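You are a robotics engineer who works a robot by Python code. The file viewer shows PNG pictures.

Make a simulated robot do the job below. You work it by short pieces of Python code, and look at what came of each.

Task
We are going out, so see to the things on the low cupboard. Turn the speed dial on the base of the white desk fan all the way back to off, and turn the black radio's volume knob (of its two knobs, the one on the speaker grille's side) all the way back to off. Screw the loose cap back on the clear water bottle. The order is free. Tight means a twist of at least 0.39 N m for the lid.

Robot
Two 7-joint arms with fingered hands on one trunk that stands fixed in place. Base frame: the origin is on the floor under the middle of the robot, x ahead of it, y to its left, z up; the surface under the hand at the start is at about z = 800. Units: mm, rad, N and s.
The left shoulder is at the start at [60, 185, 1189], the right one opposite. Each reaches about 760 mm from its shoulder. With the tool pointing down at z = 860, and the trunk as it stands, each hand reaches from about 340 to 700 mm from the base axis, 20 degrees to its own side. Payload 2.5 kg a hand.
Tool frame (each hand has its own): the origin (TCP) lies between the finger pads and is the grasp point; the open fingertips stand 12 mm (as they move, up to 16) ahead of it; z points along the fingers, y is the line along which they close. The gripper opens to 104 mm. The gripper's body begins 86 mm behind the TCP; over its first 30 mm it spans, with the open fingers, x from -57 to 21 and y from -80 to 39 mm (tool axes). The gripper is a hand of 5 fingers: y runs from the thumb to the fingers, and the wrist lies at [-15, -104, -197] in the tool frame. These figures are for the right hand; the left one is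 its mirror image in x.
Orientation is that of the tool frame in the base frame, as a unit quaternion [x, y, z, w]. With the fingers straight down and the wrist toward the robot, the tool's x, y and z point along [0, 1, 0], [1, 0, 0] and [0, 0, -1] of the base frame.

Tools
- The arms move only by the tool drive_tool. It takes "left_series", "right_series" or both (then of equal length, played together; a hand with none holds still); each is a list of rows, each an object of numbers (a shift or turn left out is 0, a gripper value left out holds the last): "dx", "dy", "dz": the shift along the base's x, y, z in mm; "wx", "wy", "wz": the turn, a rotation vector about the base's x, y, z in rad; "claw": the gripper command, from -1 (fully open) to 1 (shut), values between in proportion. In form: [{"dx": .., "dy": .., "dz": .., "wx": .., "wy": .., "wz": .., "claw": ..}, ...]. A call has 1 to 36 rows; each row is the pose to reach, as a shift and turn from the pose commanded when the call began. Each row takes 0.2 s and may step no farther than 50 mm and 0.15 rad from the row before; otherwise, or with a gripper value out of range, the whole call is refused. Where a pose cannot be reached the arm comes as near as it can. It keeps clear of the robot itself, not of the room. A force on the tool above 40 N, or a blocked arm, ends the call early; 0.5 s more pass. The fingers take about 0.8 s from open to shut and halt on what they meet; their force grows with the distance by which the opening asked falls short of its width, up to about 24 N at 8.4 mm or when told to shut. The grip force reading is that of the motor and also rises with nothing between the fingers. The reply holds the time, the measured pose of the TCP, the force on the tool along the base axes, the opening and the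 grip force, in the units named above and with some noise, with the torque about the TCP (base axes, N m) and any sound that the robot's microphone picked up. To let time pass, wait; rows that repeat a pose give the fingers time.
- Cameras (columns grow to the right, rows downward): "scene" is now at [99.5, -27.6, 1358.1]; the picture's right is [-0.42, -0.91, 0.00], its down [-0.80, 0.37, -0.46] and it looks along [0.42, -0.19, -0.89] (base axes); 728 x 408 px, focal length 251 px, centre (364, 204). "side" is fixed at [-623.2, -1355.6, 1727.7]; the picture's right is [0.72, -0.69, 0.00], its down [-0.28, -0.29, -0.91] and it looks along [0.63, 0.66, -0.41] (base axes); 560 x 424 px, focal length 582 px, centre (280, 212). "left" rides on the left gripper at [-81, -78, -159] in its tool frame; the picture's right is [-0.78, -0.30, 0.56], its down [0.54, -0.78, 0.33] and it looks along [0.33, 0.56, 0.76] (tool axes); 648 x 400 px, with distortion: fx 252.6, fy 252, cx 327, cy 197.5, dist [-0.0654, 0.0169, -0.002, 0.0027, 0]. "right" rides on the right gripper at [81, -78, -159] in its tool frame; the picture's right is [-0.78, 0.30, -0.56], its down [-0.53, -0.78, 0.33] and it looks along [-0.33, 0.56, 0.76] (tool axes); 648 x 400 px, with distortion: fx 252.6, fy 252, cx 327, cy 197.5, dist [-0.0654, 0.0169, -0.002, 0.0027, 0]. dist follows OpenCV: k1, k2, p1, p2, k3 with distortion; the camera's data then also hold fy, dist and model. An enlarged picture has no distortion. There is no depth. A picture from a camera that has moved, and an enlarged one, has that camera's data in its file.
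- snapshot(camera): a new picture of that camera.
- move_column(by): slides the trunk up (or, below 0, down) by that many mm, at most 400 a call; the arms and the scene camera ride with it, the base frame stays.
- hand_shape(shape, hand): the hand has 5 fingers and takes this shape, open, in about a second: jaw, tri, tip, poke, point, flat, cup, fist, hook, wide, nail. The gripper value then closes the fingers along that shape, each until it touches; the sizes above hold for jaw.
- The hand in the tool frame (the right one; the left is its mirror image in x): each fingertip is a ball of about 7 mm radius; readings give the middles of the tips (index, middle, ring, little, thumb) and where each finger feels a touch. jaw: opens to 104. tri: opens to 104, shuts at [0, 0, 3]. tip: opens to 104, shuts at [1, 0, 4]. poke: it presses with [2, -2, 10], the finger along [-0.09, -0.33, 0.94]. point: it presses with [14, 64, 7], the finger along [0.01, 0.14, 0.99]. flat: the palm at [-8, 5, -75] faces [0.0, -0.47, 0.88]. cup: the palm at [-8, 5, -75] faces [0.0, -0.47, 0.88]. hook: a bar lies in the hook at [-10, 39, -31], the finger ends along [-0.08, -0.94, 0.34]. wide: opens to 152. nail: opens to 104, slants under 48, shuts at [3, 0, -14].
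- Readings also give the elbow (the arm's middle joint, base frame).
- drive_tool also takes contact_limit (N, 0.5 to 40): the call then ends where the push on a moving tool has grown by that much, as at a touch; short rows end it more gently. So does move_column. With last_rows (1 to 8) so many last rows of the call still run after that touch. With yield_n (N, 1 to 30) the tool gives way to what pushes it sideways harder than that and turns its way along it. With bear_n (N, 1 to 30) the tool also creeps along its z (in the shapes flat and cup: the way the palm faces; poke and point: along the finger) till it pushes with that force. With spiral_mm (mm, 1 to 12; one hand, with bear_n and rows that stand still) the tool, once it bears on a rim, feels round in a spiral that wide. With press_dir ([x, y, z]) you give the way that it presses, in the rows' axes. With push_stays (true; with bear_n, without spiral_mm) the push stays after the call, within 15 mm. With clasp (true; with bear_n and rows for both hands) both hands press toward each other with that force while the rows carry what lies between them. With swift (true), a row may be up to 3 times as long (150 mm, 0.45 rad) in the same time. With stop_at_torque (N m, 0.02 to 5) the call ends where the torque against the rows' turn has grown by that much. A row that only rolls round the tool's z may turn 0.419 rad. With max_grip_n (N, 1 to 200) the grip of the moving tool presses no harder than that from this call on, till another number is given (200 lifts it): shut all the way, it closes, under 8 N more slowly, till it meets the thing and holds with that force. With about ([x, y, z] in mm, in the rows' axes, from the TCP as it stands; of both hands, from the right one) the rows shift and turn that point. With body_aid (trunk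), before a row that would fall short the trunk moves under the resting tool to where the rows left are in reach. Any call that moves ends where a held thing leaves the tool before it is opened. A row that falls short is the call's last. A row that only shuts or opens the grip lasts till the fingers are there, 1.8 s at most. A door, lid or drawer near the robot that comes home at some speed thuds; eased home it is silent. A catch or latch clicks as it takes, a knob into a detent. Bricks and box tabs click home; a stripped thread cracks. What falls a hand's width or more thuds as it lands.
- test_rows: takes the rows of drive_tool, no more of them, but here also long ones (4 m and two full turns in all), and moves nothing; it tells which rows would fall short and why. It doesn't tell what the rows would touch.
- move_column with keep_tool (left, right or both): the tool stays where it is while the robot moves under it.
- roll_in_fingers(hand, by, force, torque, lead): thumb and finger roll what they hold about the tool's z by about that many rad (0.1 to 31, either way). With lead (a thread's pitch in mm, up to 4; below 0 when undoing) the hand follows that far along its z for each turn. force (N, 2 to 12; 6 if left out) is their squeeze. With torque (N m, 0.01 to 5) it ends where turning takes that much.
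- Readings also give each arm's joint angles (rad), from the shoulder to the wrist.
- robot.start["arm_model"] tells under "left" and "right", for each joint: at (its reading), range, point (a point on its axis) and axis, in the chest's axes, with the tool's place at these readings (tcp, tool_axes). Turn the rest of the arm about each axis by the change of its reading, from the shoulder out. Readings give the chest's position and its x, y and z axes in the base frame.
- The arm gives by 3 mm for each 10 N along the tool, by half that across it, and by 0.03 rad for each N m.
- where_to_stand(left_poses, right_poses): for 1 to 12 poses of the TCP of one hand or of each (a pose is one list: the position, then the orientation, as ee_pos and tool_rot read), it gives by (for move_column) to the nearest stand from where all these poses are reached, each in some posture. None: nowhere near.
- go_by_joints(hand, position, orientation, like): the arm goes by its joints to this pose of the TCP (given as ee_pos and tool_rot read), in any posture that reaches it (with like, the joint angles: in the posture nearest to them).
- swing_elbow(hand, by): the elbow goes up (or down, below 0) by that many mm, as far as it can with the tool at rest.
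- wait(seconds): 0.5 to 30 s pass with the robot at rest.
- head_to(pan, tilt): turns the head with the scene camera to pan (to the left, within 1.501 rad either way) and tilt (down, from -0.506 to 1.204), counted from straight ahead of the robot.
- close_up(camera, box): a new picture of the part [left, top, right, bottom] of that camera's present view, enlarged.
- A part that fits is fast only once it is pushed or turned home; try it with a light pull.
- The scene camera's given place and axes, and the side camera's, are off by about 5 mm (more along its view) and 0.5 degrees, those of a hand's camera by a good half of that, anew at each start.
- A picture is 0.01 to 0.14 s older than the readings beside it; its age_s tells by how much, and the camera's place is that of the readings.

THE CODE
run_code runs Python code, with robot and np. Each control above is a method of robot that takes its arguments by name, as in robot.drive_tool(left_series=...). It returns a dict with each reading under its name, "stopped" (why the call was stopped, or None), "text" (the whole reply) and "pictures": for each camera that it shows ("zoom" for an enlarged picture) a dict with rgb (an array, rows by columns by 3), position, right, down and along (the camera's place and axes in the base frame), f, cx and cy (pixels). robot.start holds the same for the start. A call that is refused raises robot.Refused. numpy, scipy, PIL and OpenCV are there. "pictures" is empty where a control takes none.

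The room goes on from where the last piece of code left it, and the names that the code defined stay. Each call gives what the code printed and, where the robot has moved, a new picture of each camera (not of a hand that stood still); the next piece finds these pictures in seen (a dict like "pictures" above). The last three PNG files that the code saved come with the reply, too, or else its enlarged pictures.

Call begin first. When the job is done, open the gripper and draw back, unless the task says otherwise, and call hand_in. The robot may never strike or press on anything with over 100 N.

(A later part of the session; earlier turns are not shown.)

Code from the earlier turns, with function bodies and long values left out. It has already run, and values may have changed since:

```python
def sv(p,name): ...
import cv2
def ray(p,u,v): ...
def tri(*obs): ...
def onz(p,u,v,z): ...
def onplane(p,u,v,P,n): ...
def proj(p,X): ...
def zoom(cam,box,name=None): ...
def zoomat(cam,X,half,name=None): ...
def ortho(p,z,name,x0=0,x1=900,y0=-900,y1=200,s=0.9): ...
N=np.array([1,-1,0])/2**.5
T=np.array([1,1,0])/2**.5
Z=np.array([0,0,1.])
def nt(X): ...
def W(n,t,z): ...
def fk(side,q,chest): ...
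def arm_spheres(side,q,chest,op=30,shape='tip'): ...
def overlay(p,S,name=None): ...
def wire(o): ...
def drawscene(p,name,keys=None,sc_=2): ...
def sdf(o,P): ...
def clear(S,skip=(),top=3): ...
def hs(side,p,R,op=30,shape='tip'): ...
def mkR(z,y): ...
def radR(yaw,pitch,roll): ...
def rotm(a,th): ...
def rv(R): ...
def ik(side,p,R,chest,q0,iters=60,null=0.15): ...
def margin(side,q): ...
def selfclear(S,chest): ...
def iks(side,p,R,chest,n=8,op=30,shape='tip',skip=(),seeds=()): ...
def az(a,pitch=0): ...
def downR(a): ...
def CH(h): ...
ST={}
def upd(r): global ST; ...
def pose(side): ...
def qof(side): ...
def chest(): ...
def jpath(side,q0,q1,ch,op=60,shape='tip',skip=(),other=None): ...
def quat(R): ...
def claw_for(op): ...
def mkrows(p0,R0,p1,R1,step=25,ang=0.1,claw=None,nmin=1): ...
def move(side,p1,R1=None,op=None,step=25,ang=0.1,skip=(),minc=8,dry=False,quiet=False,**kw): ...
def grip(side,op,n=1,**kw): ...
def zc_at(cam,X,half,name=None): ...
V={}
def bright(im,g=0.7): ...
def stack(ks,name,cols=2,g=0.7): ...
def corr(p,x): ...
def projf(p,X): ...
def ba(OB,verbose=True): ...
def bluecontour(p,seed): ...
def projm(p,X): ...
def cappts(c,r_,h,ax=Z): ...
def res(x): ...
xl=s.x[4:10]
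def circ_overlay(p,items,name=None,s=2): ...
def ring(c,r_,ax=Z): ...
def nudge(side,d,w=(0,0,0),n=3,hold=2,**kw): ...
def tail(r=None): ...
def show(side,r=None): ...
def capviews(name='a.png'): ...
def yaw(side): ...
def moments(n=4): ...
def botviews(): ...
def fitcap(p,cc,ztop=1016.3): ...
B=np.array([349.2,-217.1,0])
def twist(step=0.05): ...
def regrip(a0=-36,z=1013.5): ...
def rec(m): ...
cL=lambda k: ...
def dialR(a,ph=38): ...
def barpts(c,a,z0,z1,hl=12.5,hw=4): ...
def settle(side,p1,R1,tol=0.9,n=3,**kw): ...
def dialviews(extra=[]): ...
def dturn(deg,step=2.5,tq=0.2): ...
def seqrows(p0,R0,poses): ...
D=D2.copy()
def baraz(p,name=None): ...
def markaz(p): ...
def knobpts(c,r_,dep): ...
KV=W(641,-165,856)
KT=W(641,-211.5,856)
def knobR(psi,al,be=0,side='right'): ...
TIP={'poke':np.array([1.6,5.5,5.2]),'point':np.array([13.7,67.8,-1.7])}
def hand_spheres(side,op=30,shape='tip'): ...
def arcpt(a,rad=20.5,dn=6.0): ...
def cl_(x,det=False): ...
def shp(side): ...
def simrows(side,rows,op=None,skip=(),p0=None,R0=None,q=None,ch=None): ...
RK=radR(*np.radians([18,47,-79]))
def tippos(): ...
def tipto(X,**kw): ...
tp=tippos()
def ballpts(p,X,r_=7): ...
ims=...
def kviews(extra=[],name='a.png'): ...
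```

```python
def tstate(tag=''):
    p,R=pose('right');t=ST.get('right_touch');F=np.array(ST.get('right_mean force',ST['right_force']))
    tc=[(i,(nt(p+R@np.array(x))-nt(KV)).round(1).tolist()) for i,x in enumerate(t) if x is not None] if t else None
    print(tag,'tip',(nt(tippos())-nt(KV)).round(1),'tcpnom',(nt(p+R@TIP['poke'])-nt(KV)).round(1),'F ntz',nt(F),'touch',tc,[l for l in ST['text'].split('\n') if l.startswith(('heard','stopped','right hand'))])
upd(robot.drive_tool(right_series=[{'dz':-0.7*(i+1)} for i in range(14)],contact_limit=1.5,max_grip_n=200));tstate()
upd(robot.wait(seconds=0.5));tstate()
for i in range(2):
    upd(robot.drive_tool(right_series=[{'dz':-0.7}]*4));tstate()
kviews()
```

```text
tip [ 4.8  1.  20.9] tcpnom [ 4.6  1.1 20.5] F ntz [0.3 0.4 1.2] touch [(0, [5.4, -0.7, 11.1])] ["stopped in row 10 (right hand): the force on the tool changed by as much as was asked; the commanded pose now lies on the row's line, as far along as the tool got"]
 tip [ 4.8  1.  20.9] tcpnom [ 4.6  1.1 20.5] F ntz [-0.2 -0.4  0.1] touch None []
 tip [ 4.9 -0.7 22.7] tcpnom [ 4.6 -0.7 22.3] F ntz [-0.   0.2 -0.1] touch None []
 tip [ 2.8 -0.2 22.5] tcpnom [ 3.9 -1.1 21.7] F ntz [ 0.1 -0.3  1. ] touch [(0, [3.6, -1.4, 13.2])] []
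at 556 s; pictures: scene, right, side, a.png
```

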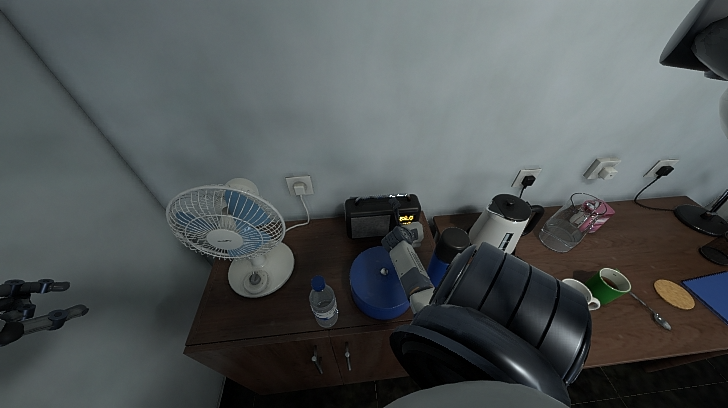

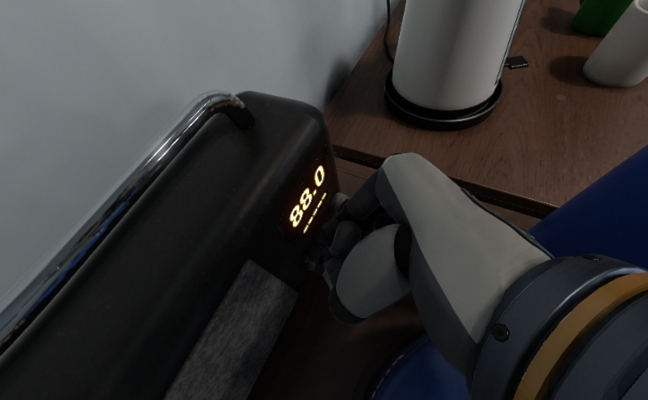

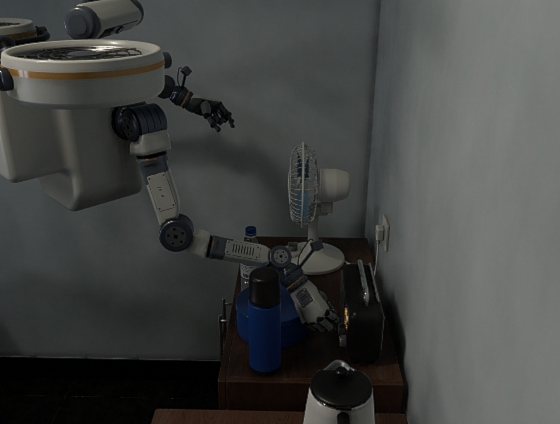

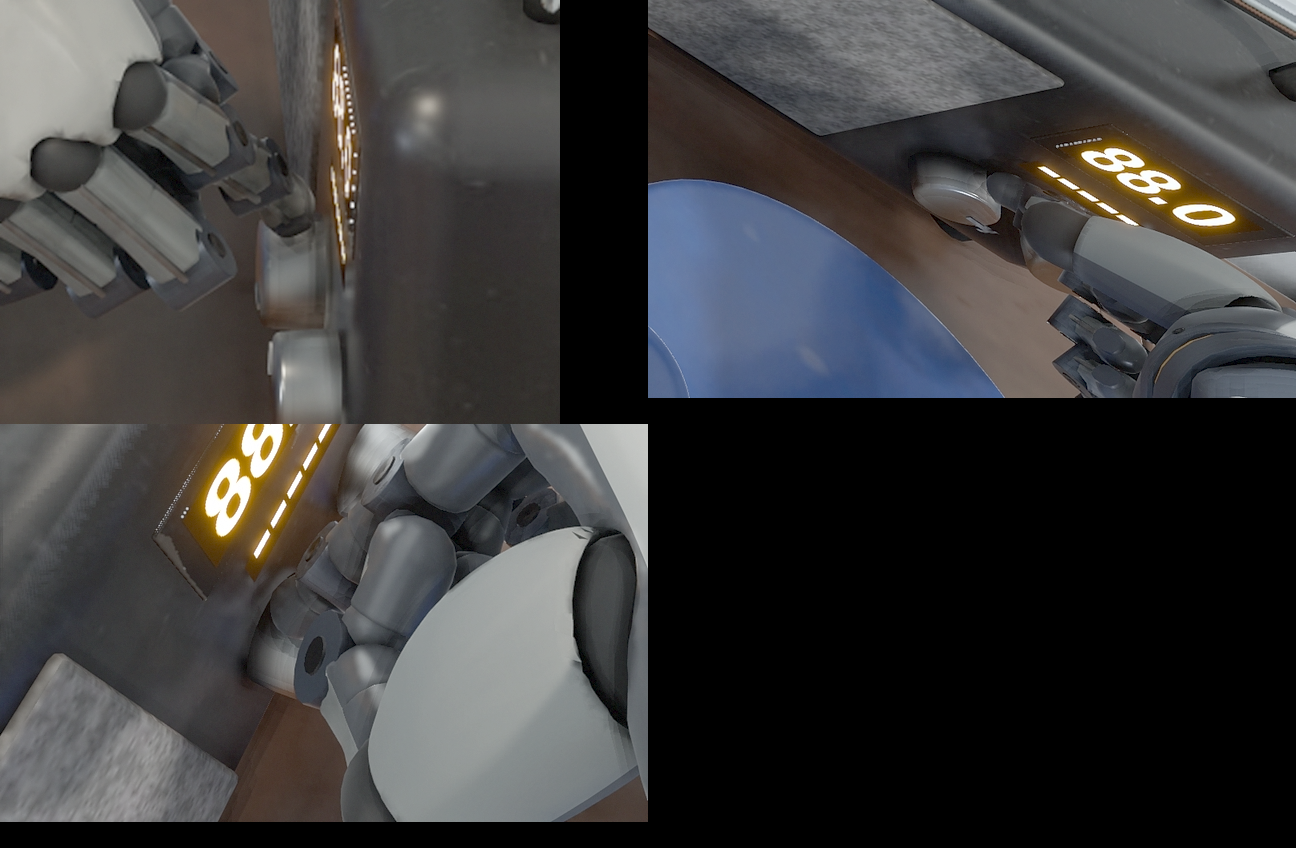

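```python
RHO=21.3
def arcrows(a0,a1,step=3.5,pre=4):
    n=int(np.ceil(abs(a1-a0)/step));P0=arcpt(a0,RHO)
    return [{'dx':0.,'dy':0.,'dz':0.}]*pre+[dict(zip(('dx','dy','dz'),[float(x) for x in arcpt(a0+(a1-a0)*(i+1)/n,RHO)-P0])) for i in range(n)]
V['m0']=zc_at('left',KV+Z*10,34)
try:
    upd(robot.drive_tool(right_series=arcrows(0,35),bear_n=4,press_dir=[0,0,-1]));tstate();tail()
except robot.Refused as e: print('refused',e)
kviews(['m0'])
```

```text
tip [ 2.5 13.1 18. ] tcpnom [ 3.6 12.2 17.2] F ntz [-0.8  1.4  0.4] touch [(0, [2.7, 13.0, 8.8])] ['heard: click']
["right joints allow a turn about the tool's z of: [2.094, -1.92]", 'heard: click']
at 560 s; pictures: scene, right, side, a.png
```

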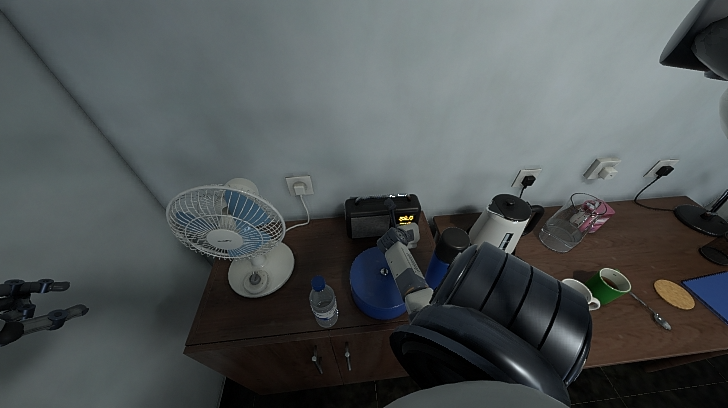

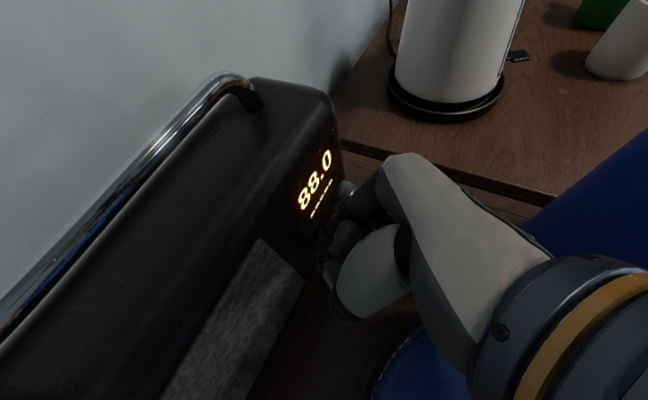

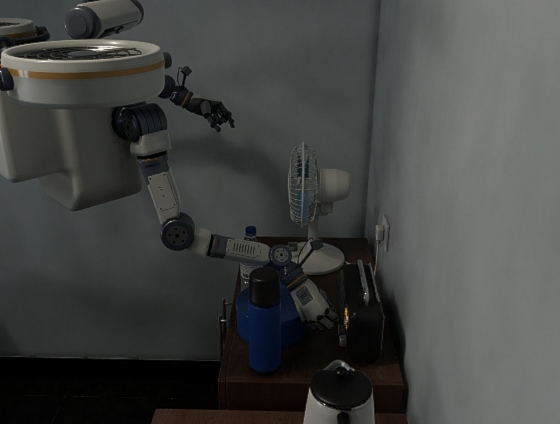

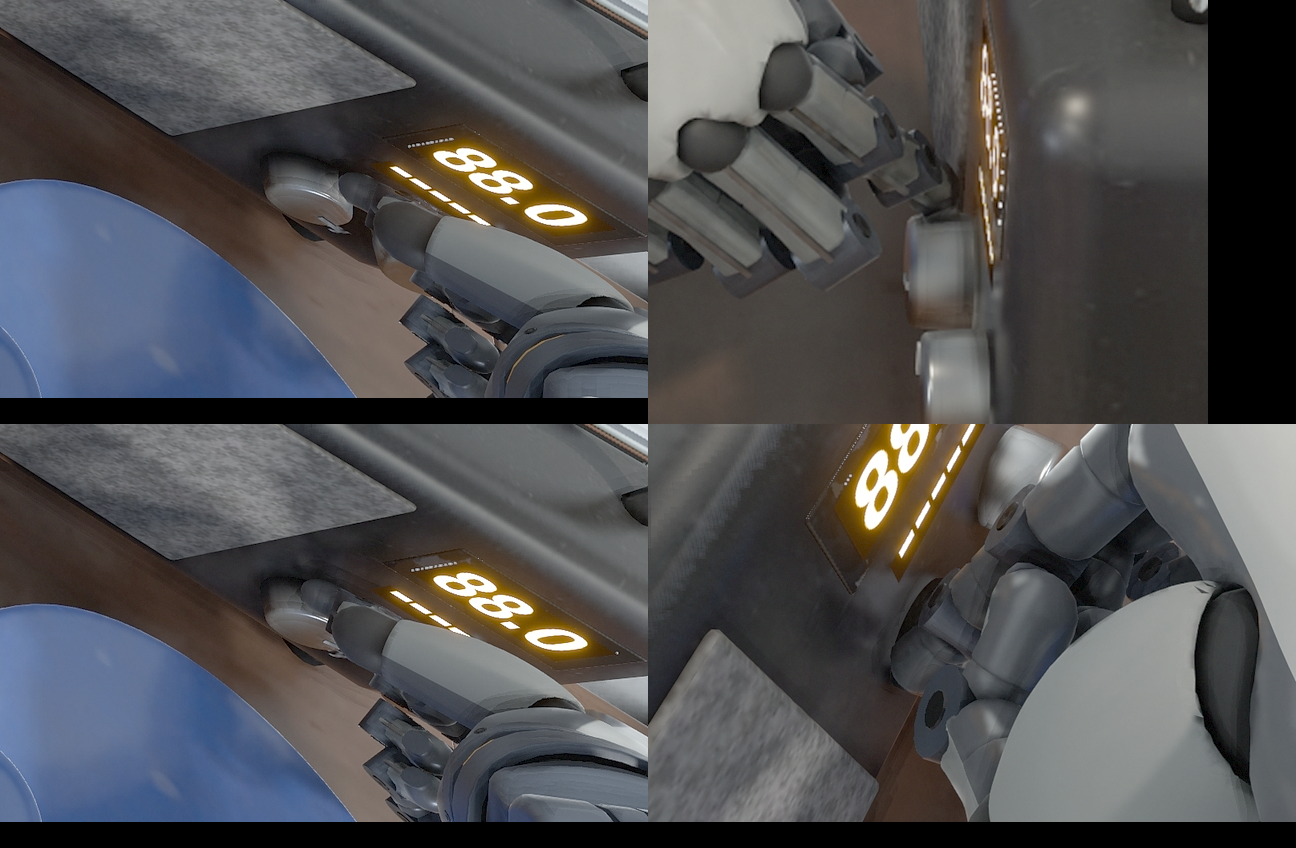

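```python
def frontview(p,s=5,n=640.5):
    ts=np.arange(25,-72,-1/s);zs=np.arange(48,-22,-1/s);Tg,Zg=np.meshgrid(ts,zs)
    P=(n*N)[None]+(-165+Tg.reshape(-1,1))*T+(856+Zg.reshape(-1,1))*Z;uv=projm(corr(p,xl),P).astype(np.float32)
    o=cv2.remap(np.asarray(p['rgb']).astype(np.uint8),uv[:,0].reshape(Tg.shape),uv[:,1].reshape(Tg.shape),cv2.INTER_CUBIC)
    return o
def lift(up=7,back=0):
    upd(robot.drive_tool(right_series=[dict(zip(('dx','dy','dz'),[float(x) for x in (Z*up-N*back+T*1.5)*s])) for s in (0.5,1,1)]))
def lookknob(keys=(),name='a.png'):
    V['m']=zc_at('left',KV+Z*10-T*10,34);V['k5']=zc_at('side',KV+Z*5,18)
    stack([frontview(V[k]) for k in keys]+[frontview(V['m']),V['m']['rgb'],V['k5']['rgb']],name,g=0.6,cols=2)
lift(8);tstate()
tipto(arcpt(0,dn=-6)+Z*32,step=8,minc=1,quiet=True)
lookknob(['m0'])
```

```text
tip [ 3.8 13.2 23.6] tcpnom [ 4.9 13.6 25.1] F ntz [ 0.2 -0.6  0.5] touch None []
at 562 s; pictures: scene, right, side, a.png
```

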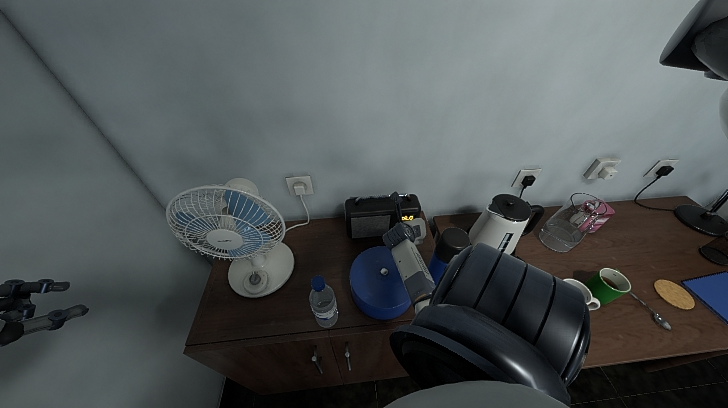

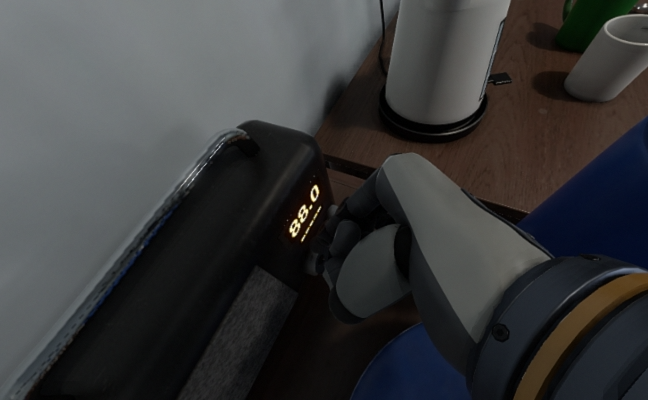

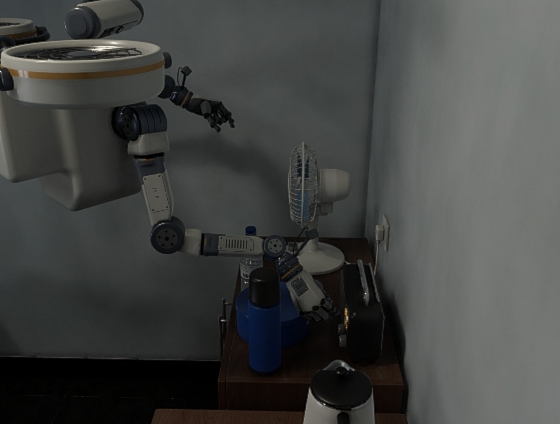

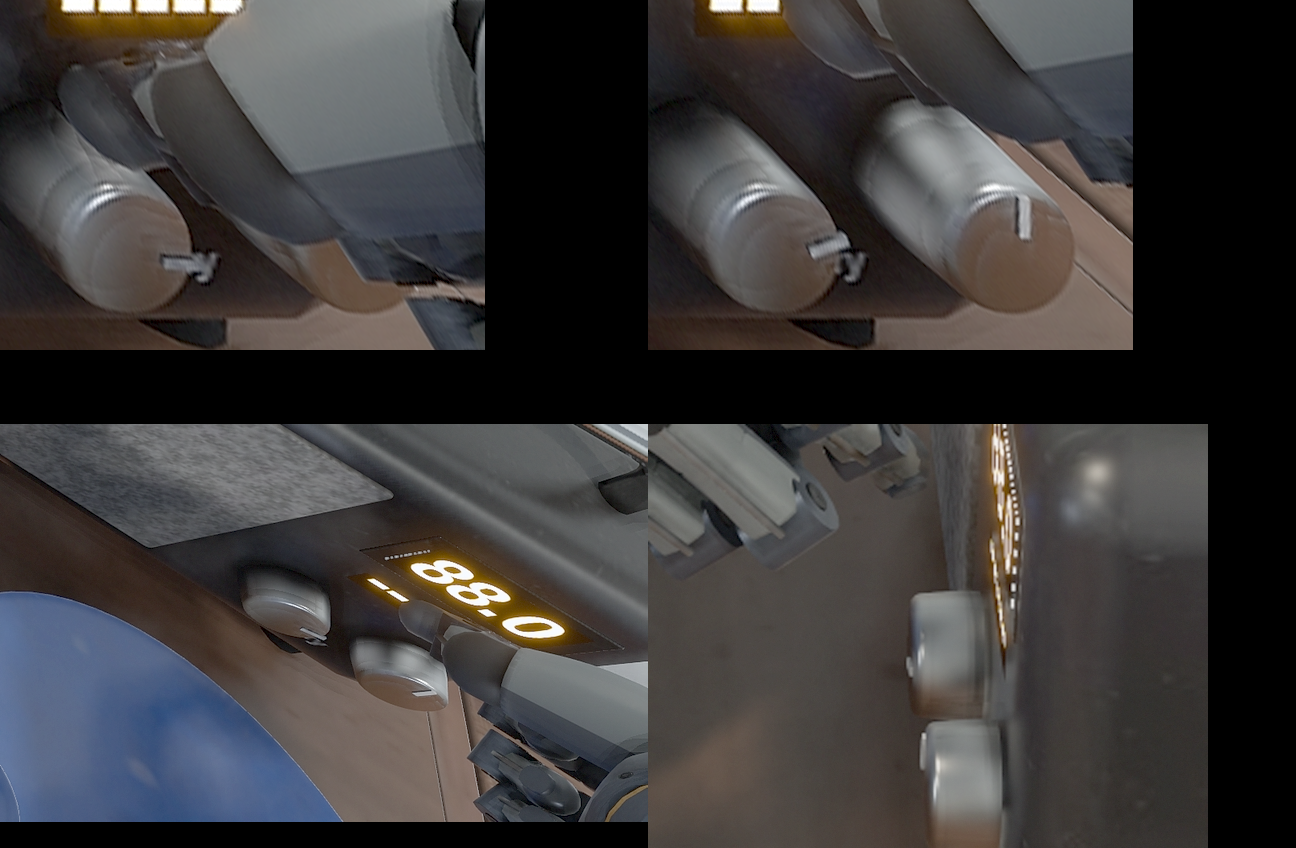

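```python
def stroke(a0=-30,a1=38,F=5,dn=6.5,step=3.0):
    start=arcpt(a0,RHO,dn)
    tipto(start+Z*8,step=5,minc=-1,quiet=True,contact_limit=3)
    upd(robot.wait(seconds=0.5))
    e=start+Z*8-(pose('right')[0]+pose('right')[1]@TIP['poke']);e[2]=0
    rows=[dict(zip(('dx','dy','dz'),[float(x) for x in e*0.6*min(1,(i+1)/3)-Z*0.9*(i+1)])) for i in range(14)]
    upd(robot.drive_tool(right_series=rows,contact_limit=1.5));tstate('touch')
    if not ST['stopped']: print('no touch');return False
    upd(robot.drive_tool(right_series=arcrows(a0,a1,step=step,pre=6),bear_n=F,press_dir=[0,0,-1]));tstate('end  ')
    lift(9);return True
stroke()
tipto(arcpt(0,dn=-6)+Z*32,step=8,minc=1,quiet=True)
V['m0']=V['m'];lookknob(['m0'])
```

```text
touch tip [  5.6 -11.2  25.7] tcpnom [  7.4 -11.4  25.6] F ntz [-0.8 -0.2  0.3] touch [(0, [14.4, -12.2, 20.8])] ["stopped in row 4 (right hand): the force on the tool changed by as much as was asked; the commanded pose now lies on the row's line, as far along as the tool got"]
end   tip [ 7.2 18.2 14.7] tcpnom [ 8.2 14.8 13.5] F ntz [-2.8  2.3  7.2] touch [(0, [6.1, 13.6, 10.0])] ['heard: click']
at 574 s; pictures: scene, side, a.png
```

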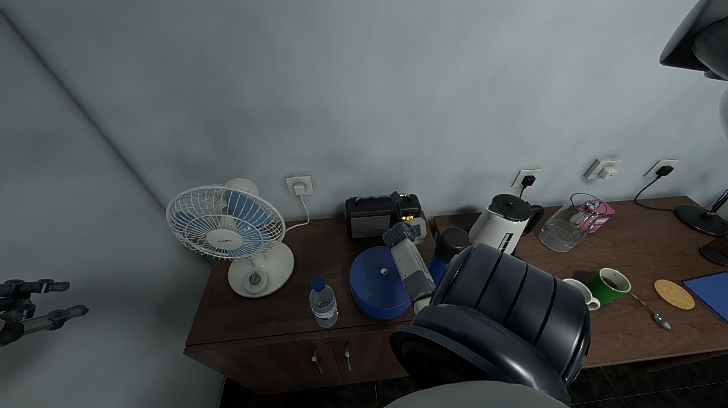

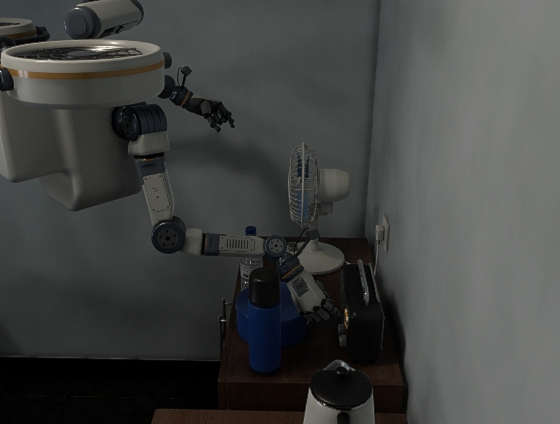

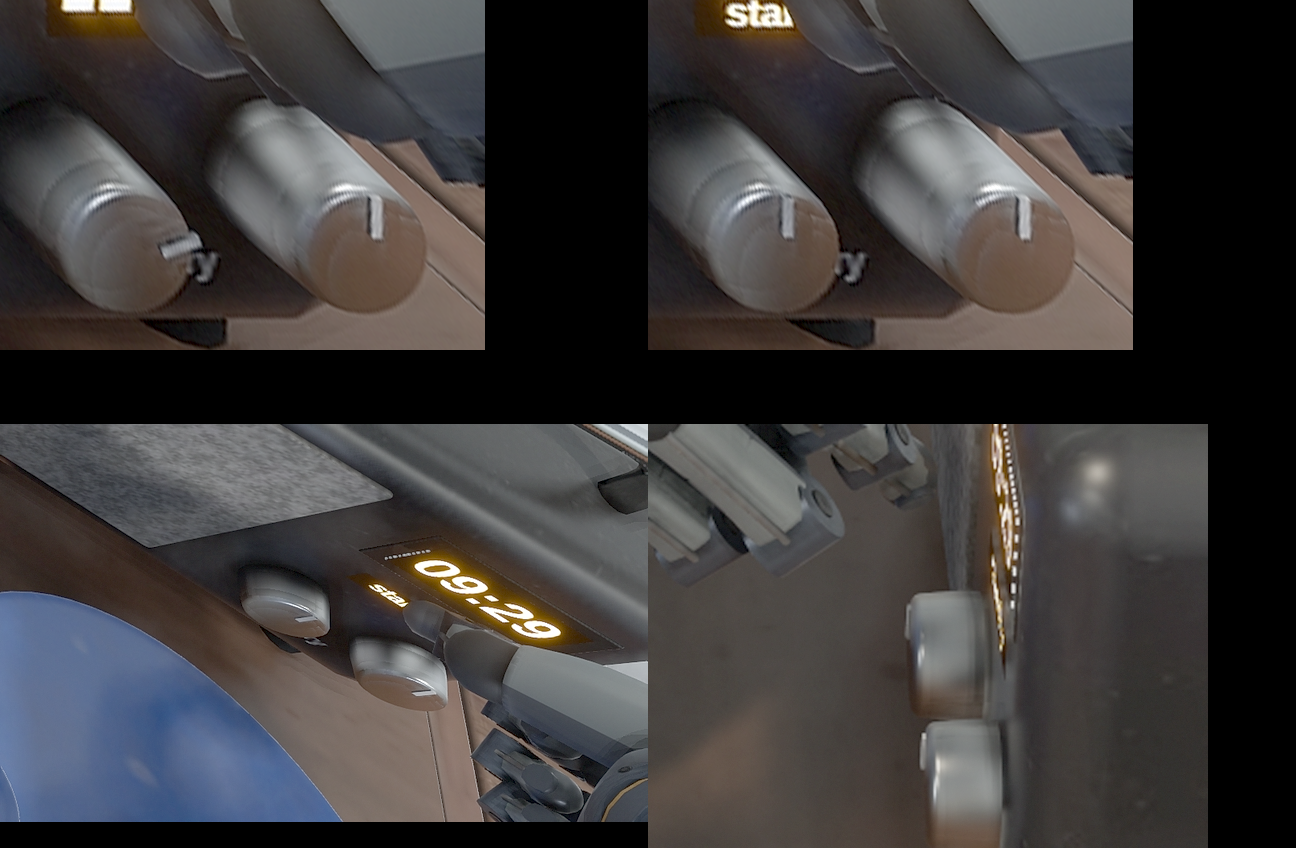

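```python
stroke(a0=-14,a1=24,F=4,dn=4.2)
tipto(arcpt(0,dn=-6)+Z*32,step=8,minc=1,quiet=True)
V['m0']=V['m'];lookknob(['m0'])
```

```text
touch tip [ 2.  -4.5 16.3] tcpnom [ 3.1 -3.6 17.5] F ntz [ 0.8 -0.1  0.1] touch [(0, [3.2, -5.1, 7.7])] ["stopped in row 13 (right hand): the force on the tool changed by as much as was asked; the commanded pose now lies on the row's line, as far along as the tool got"]
end   tip [ 1.5 12.6 20.6] tcpnom [ 2.9  9.  19.6] F ntz [ 0.2 -0.4  0.6] touch None ['heard: click']
at 586 s; pictures: scene, side, a.png
```

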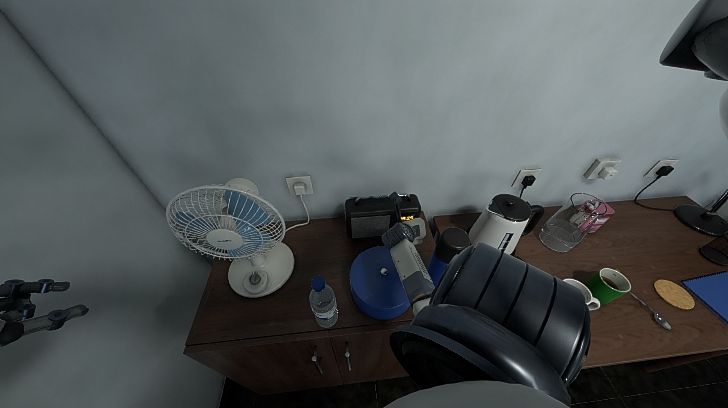

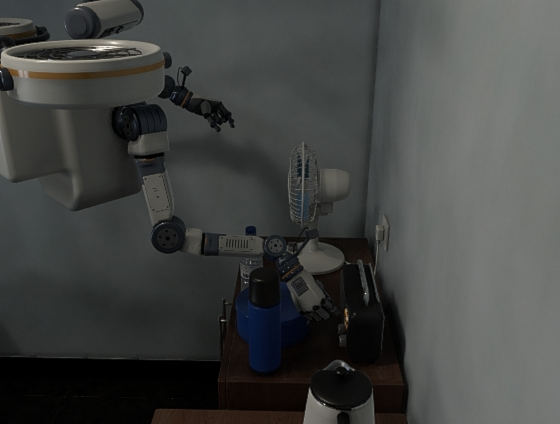

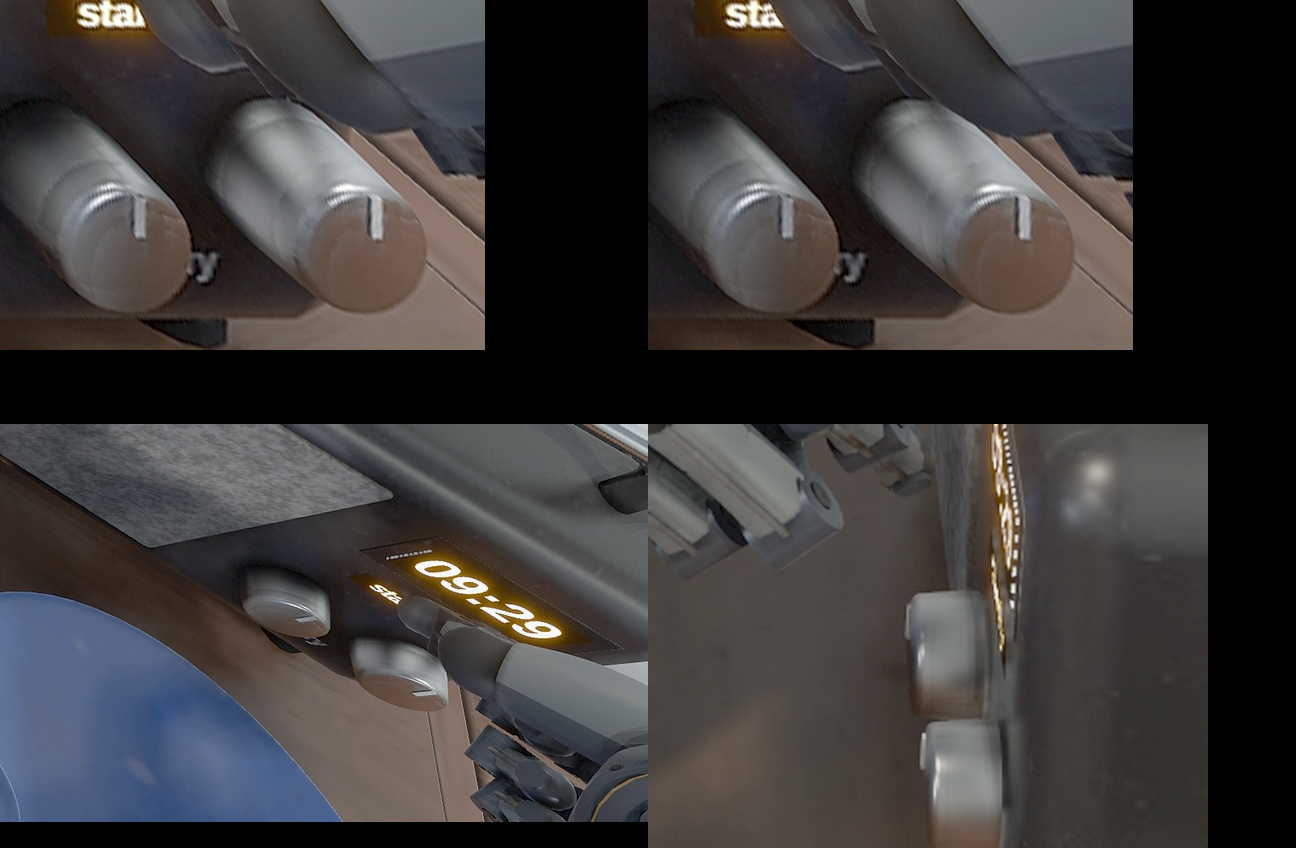

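```python
move('right',W(572,-118,992),RK,step=15)
upd(robot.move_column(by=160));show('right')
p,R=pose('right');move('right',p-N*90+T*30,R,step=20)
print(clear(arm_spheres('right',qof('right'),chest(),104,'jaw')),clear(arm_spheres('left',qof('left'),chest(),104,'jaw')))
for s_ in ('left','right'):
    upd(robot.hand_shape(shape='jaw',hand=s_))
upd(robot.drive_tool(left_series=[{'claw':-1}]*2,right_series=[{'claw':-1}]*2));show('left');show('right')
robot.head_to(pan=-0.5,tilt=0.9);upd(robot.wait(seconds=2))
f=[zc_at('scene',D,12),zc_at('left',KV+Z*25-T*10,34),zc_at('side',B+Z*1005,22),zc_at('left',D,34)]
stack([x['rgb'] for x in f],'a.png',g=0.6)
zs=zoom('side',[190,130,420,400]);drawscene(zs,'b.png',keys=['pot','potknob','flask','bottle','neck','fanbase','dial','radio'])
```

```text
sim {'hand': (23.2, 'radio', 4, 0), 'arm': (58.3, 'flask', 6, 0), 'other': 322, 'ikerr': np.float64(0.0), 'margin': 0.23, 'q': array([-0.14, -0.02,  0.6 ,  1.94,  2.6 ,  1.21, -1.2 ])}
right t 587.6 pos [ 318.5 -488.   991.5] ntz [ 570.3 -119.9  991.5] z [ 0.608 -0.31  -0.731] y [-0.57  -0.811 -0.13 ] 
  F [-0.5, -1.1, -0.1] M [-0.01, 0.0, -0.01] w 0.0 gf 0.1 q [-0.166, 0.007, 0.583, 1.943, 2.615, 1.225, -1.173] h 177.3 touch None
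right t 590.1 pos [ 318.  -488.3 1150.7] ntz [ 570.1 -120.4 1150.7] z [ 0.608 -0.31  -0.731] y [-0.57  -0.811 -0.13 ] 
  F [-0.4, 0.0, 0.4] M [-0.01, 0.01, 0.02] w 0.0 gf 0.0 q [-0.164, 0.009, 0.583, 1.941, 2.616, 1.227, -1.173] h 336.1 touch None
  sim {'hand': (95.7, 'flask', 3, 0), 'arm': (243.1, 'flask', 7, 0), 'other': 319, 'ikerr': np.float64(0.0), 'margin': 0.27, 'q': array([-0.45, -0.08,  0.32,  2.19,  2.46,  1.33, -0.94])}
right t 591.6 pos [ 276.6 -403.5 1149.7] ntz [ 480.9  -89.7 1149.7] z [ 0.611 -0.31  -0.728] y [-0.568 -0.812 -0.131] 
  F [-0.4, -0.5, -0.2] M [-0.02, 0.0, -0.01] w 0.0 gf 0.0 q [-0.485, 0.056, 0.237, 2.182, 2.508, 1.408, -0.81] h 338.5 touch None
[(78.9, 'flask', 4), (179.1, 'neck', 4), (216.0, 'cage', 4)] [(199.6, 'lwall', 3), (275.2, 'cage', 4), (417.0, 'stem', 4)]
left t 594.0 pos [ 494.8   70.6 1386.6] ntz [ 300.   399.8 1386.6] z [ 0.065 -0.742 -0.667] y [0.996 0.085 0.002] 
  F [-0.16, -0.51, 0.21] M [0.0, -0.04, -0.04] w 100.8 gf 0.0 q [1.04, 1.011, -1.004, 2.002, 1.126, -0.791, 1.351] h 338.5 touch None
right t 594.0 pos [ 276.5 -404.  1149.6] ntz [ 481.2  -90.2 1149.6] z [ 0.608 -0.308 -0.732] y [-0.569 -0.811 -0.132] 
  F [0.22, -0.03, -0.27] M [-0.01, 0.01, 0.01] w 98.4 gf 0.1 q [-0.485, 0.056, 0.241, 2.182, 2.512, 1.407, -0.813] h 338.5 touch None
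at 597 s; pictures: scene, right, left, side, a.png, b.png
```

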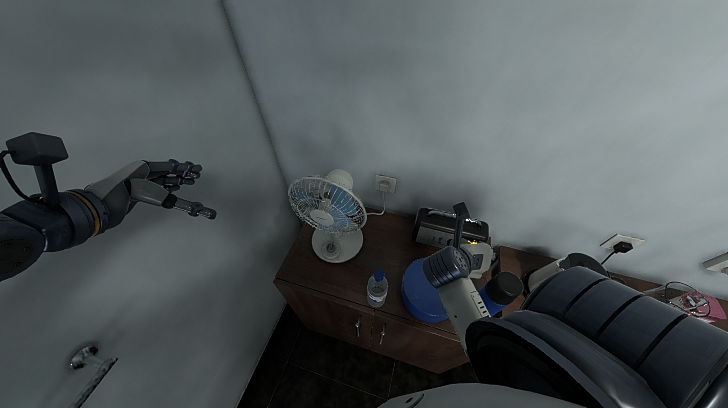

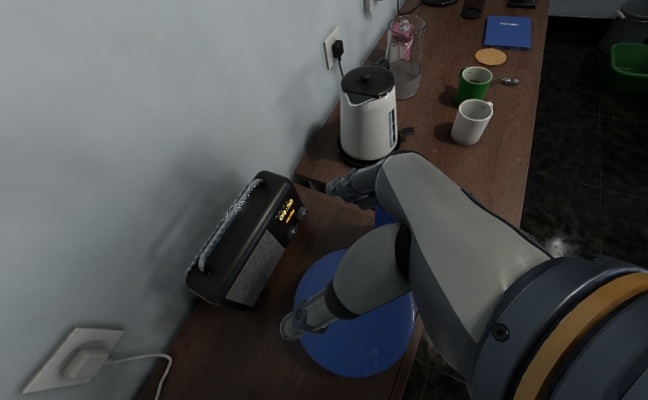

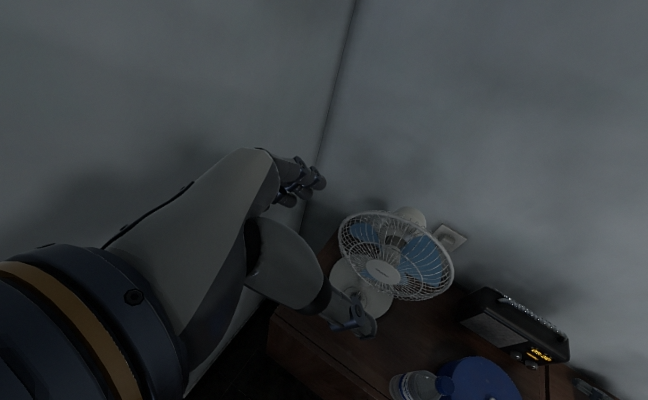

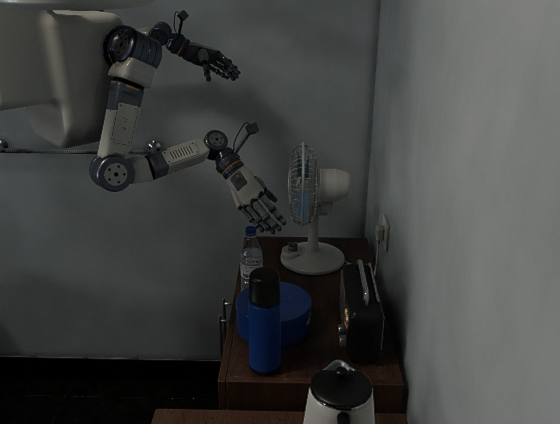

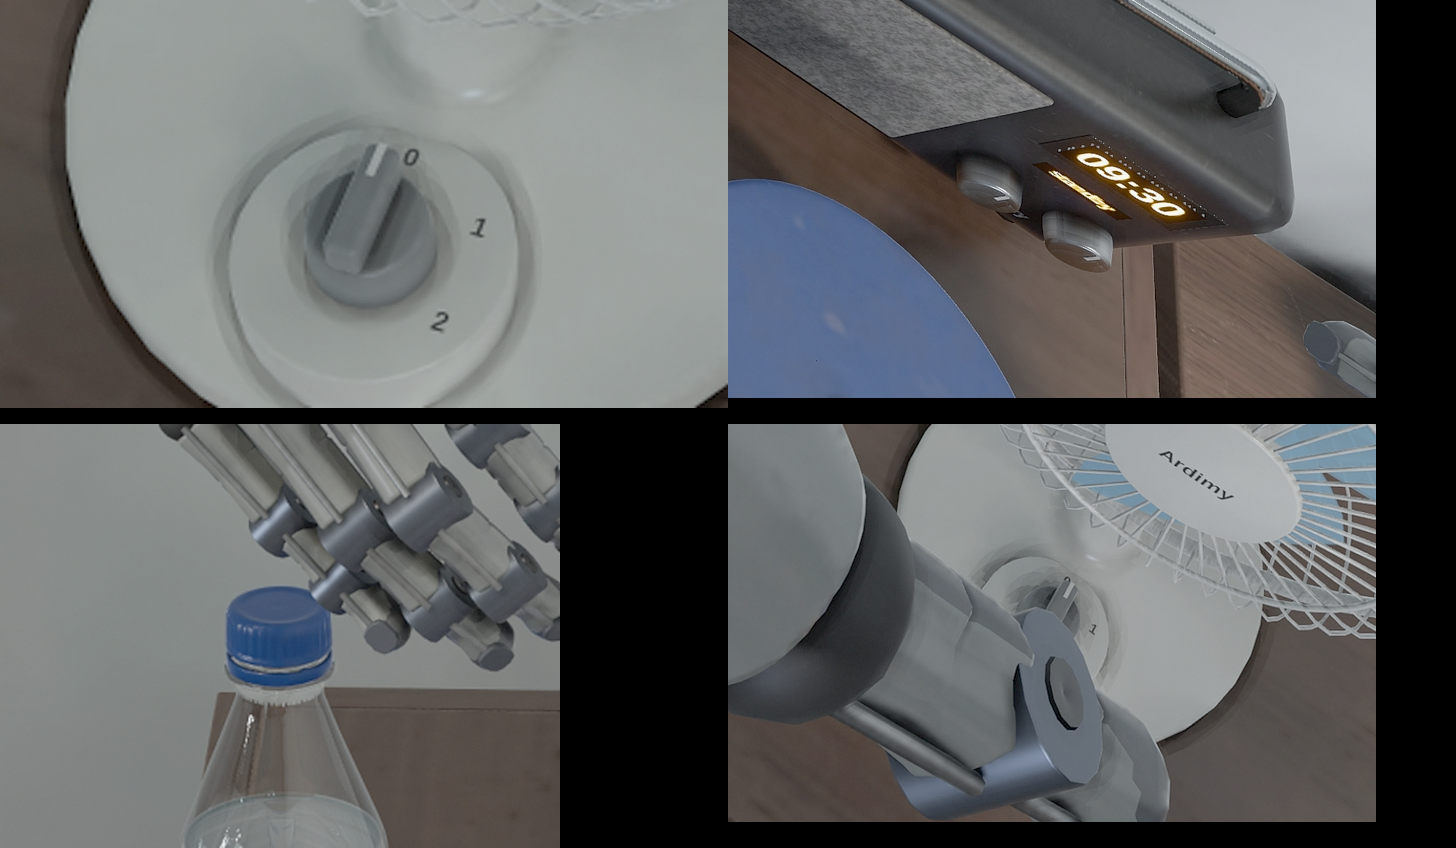

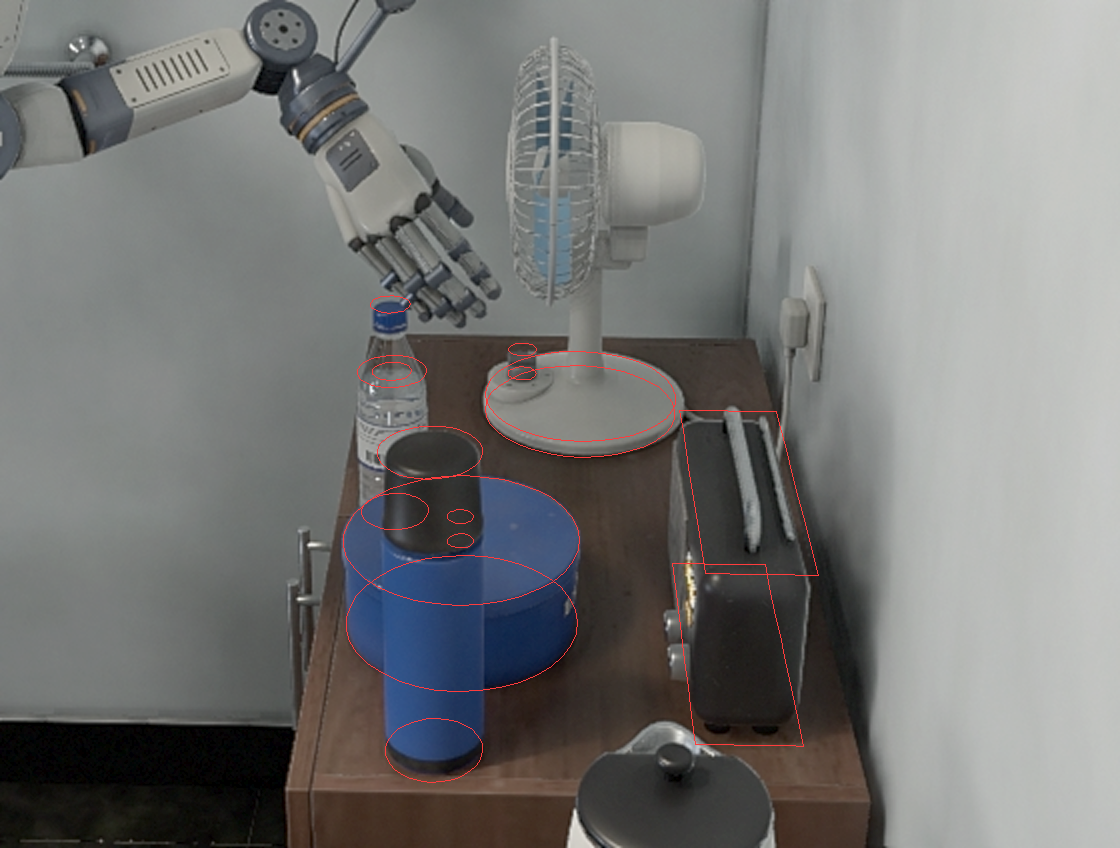

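Request:
hand_in()

```text
Handed in.
```

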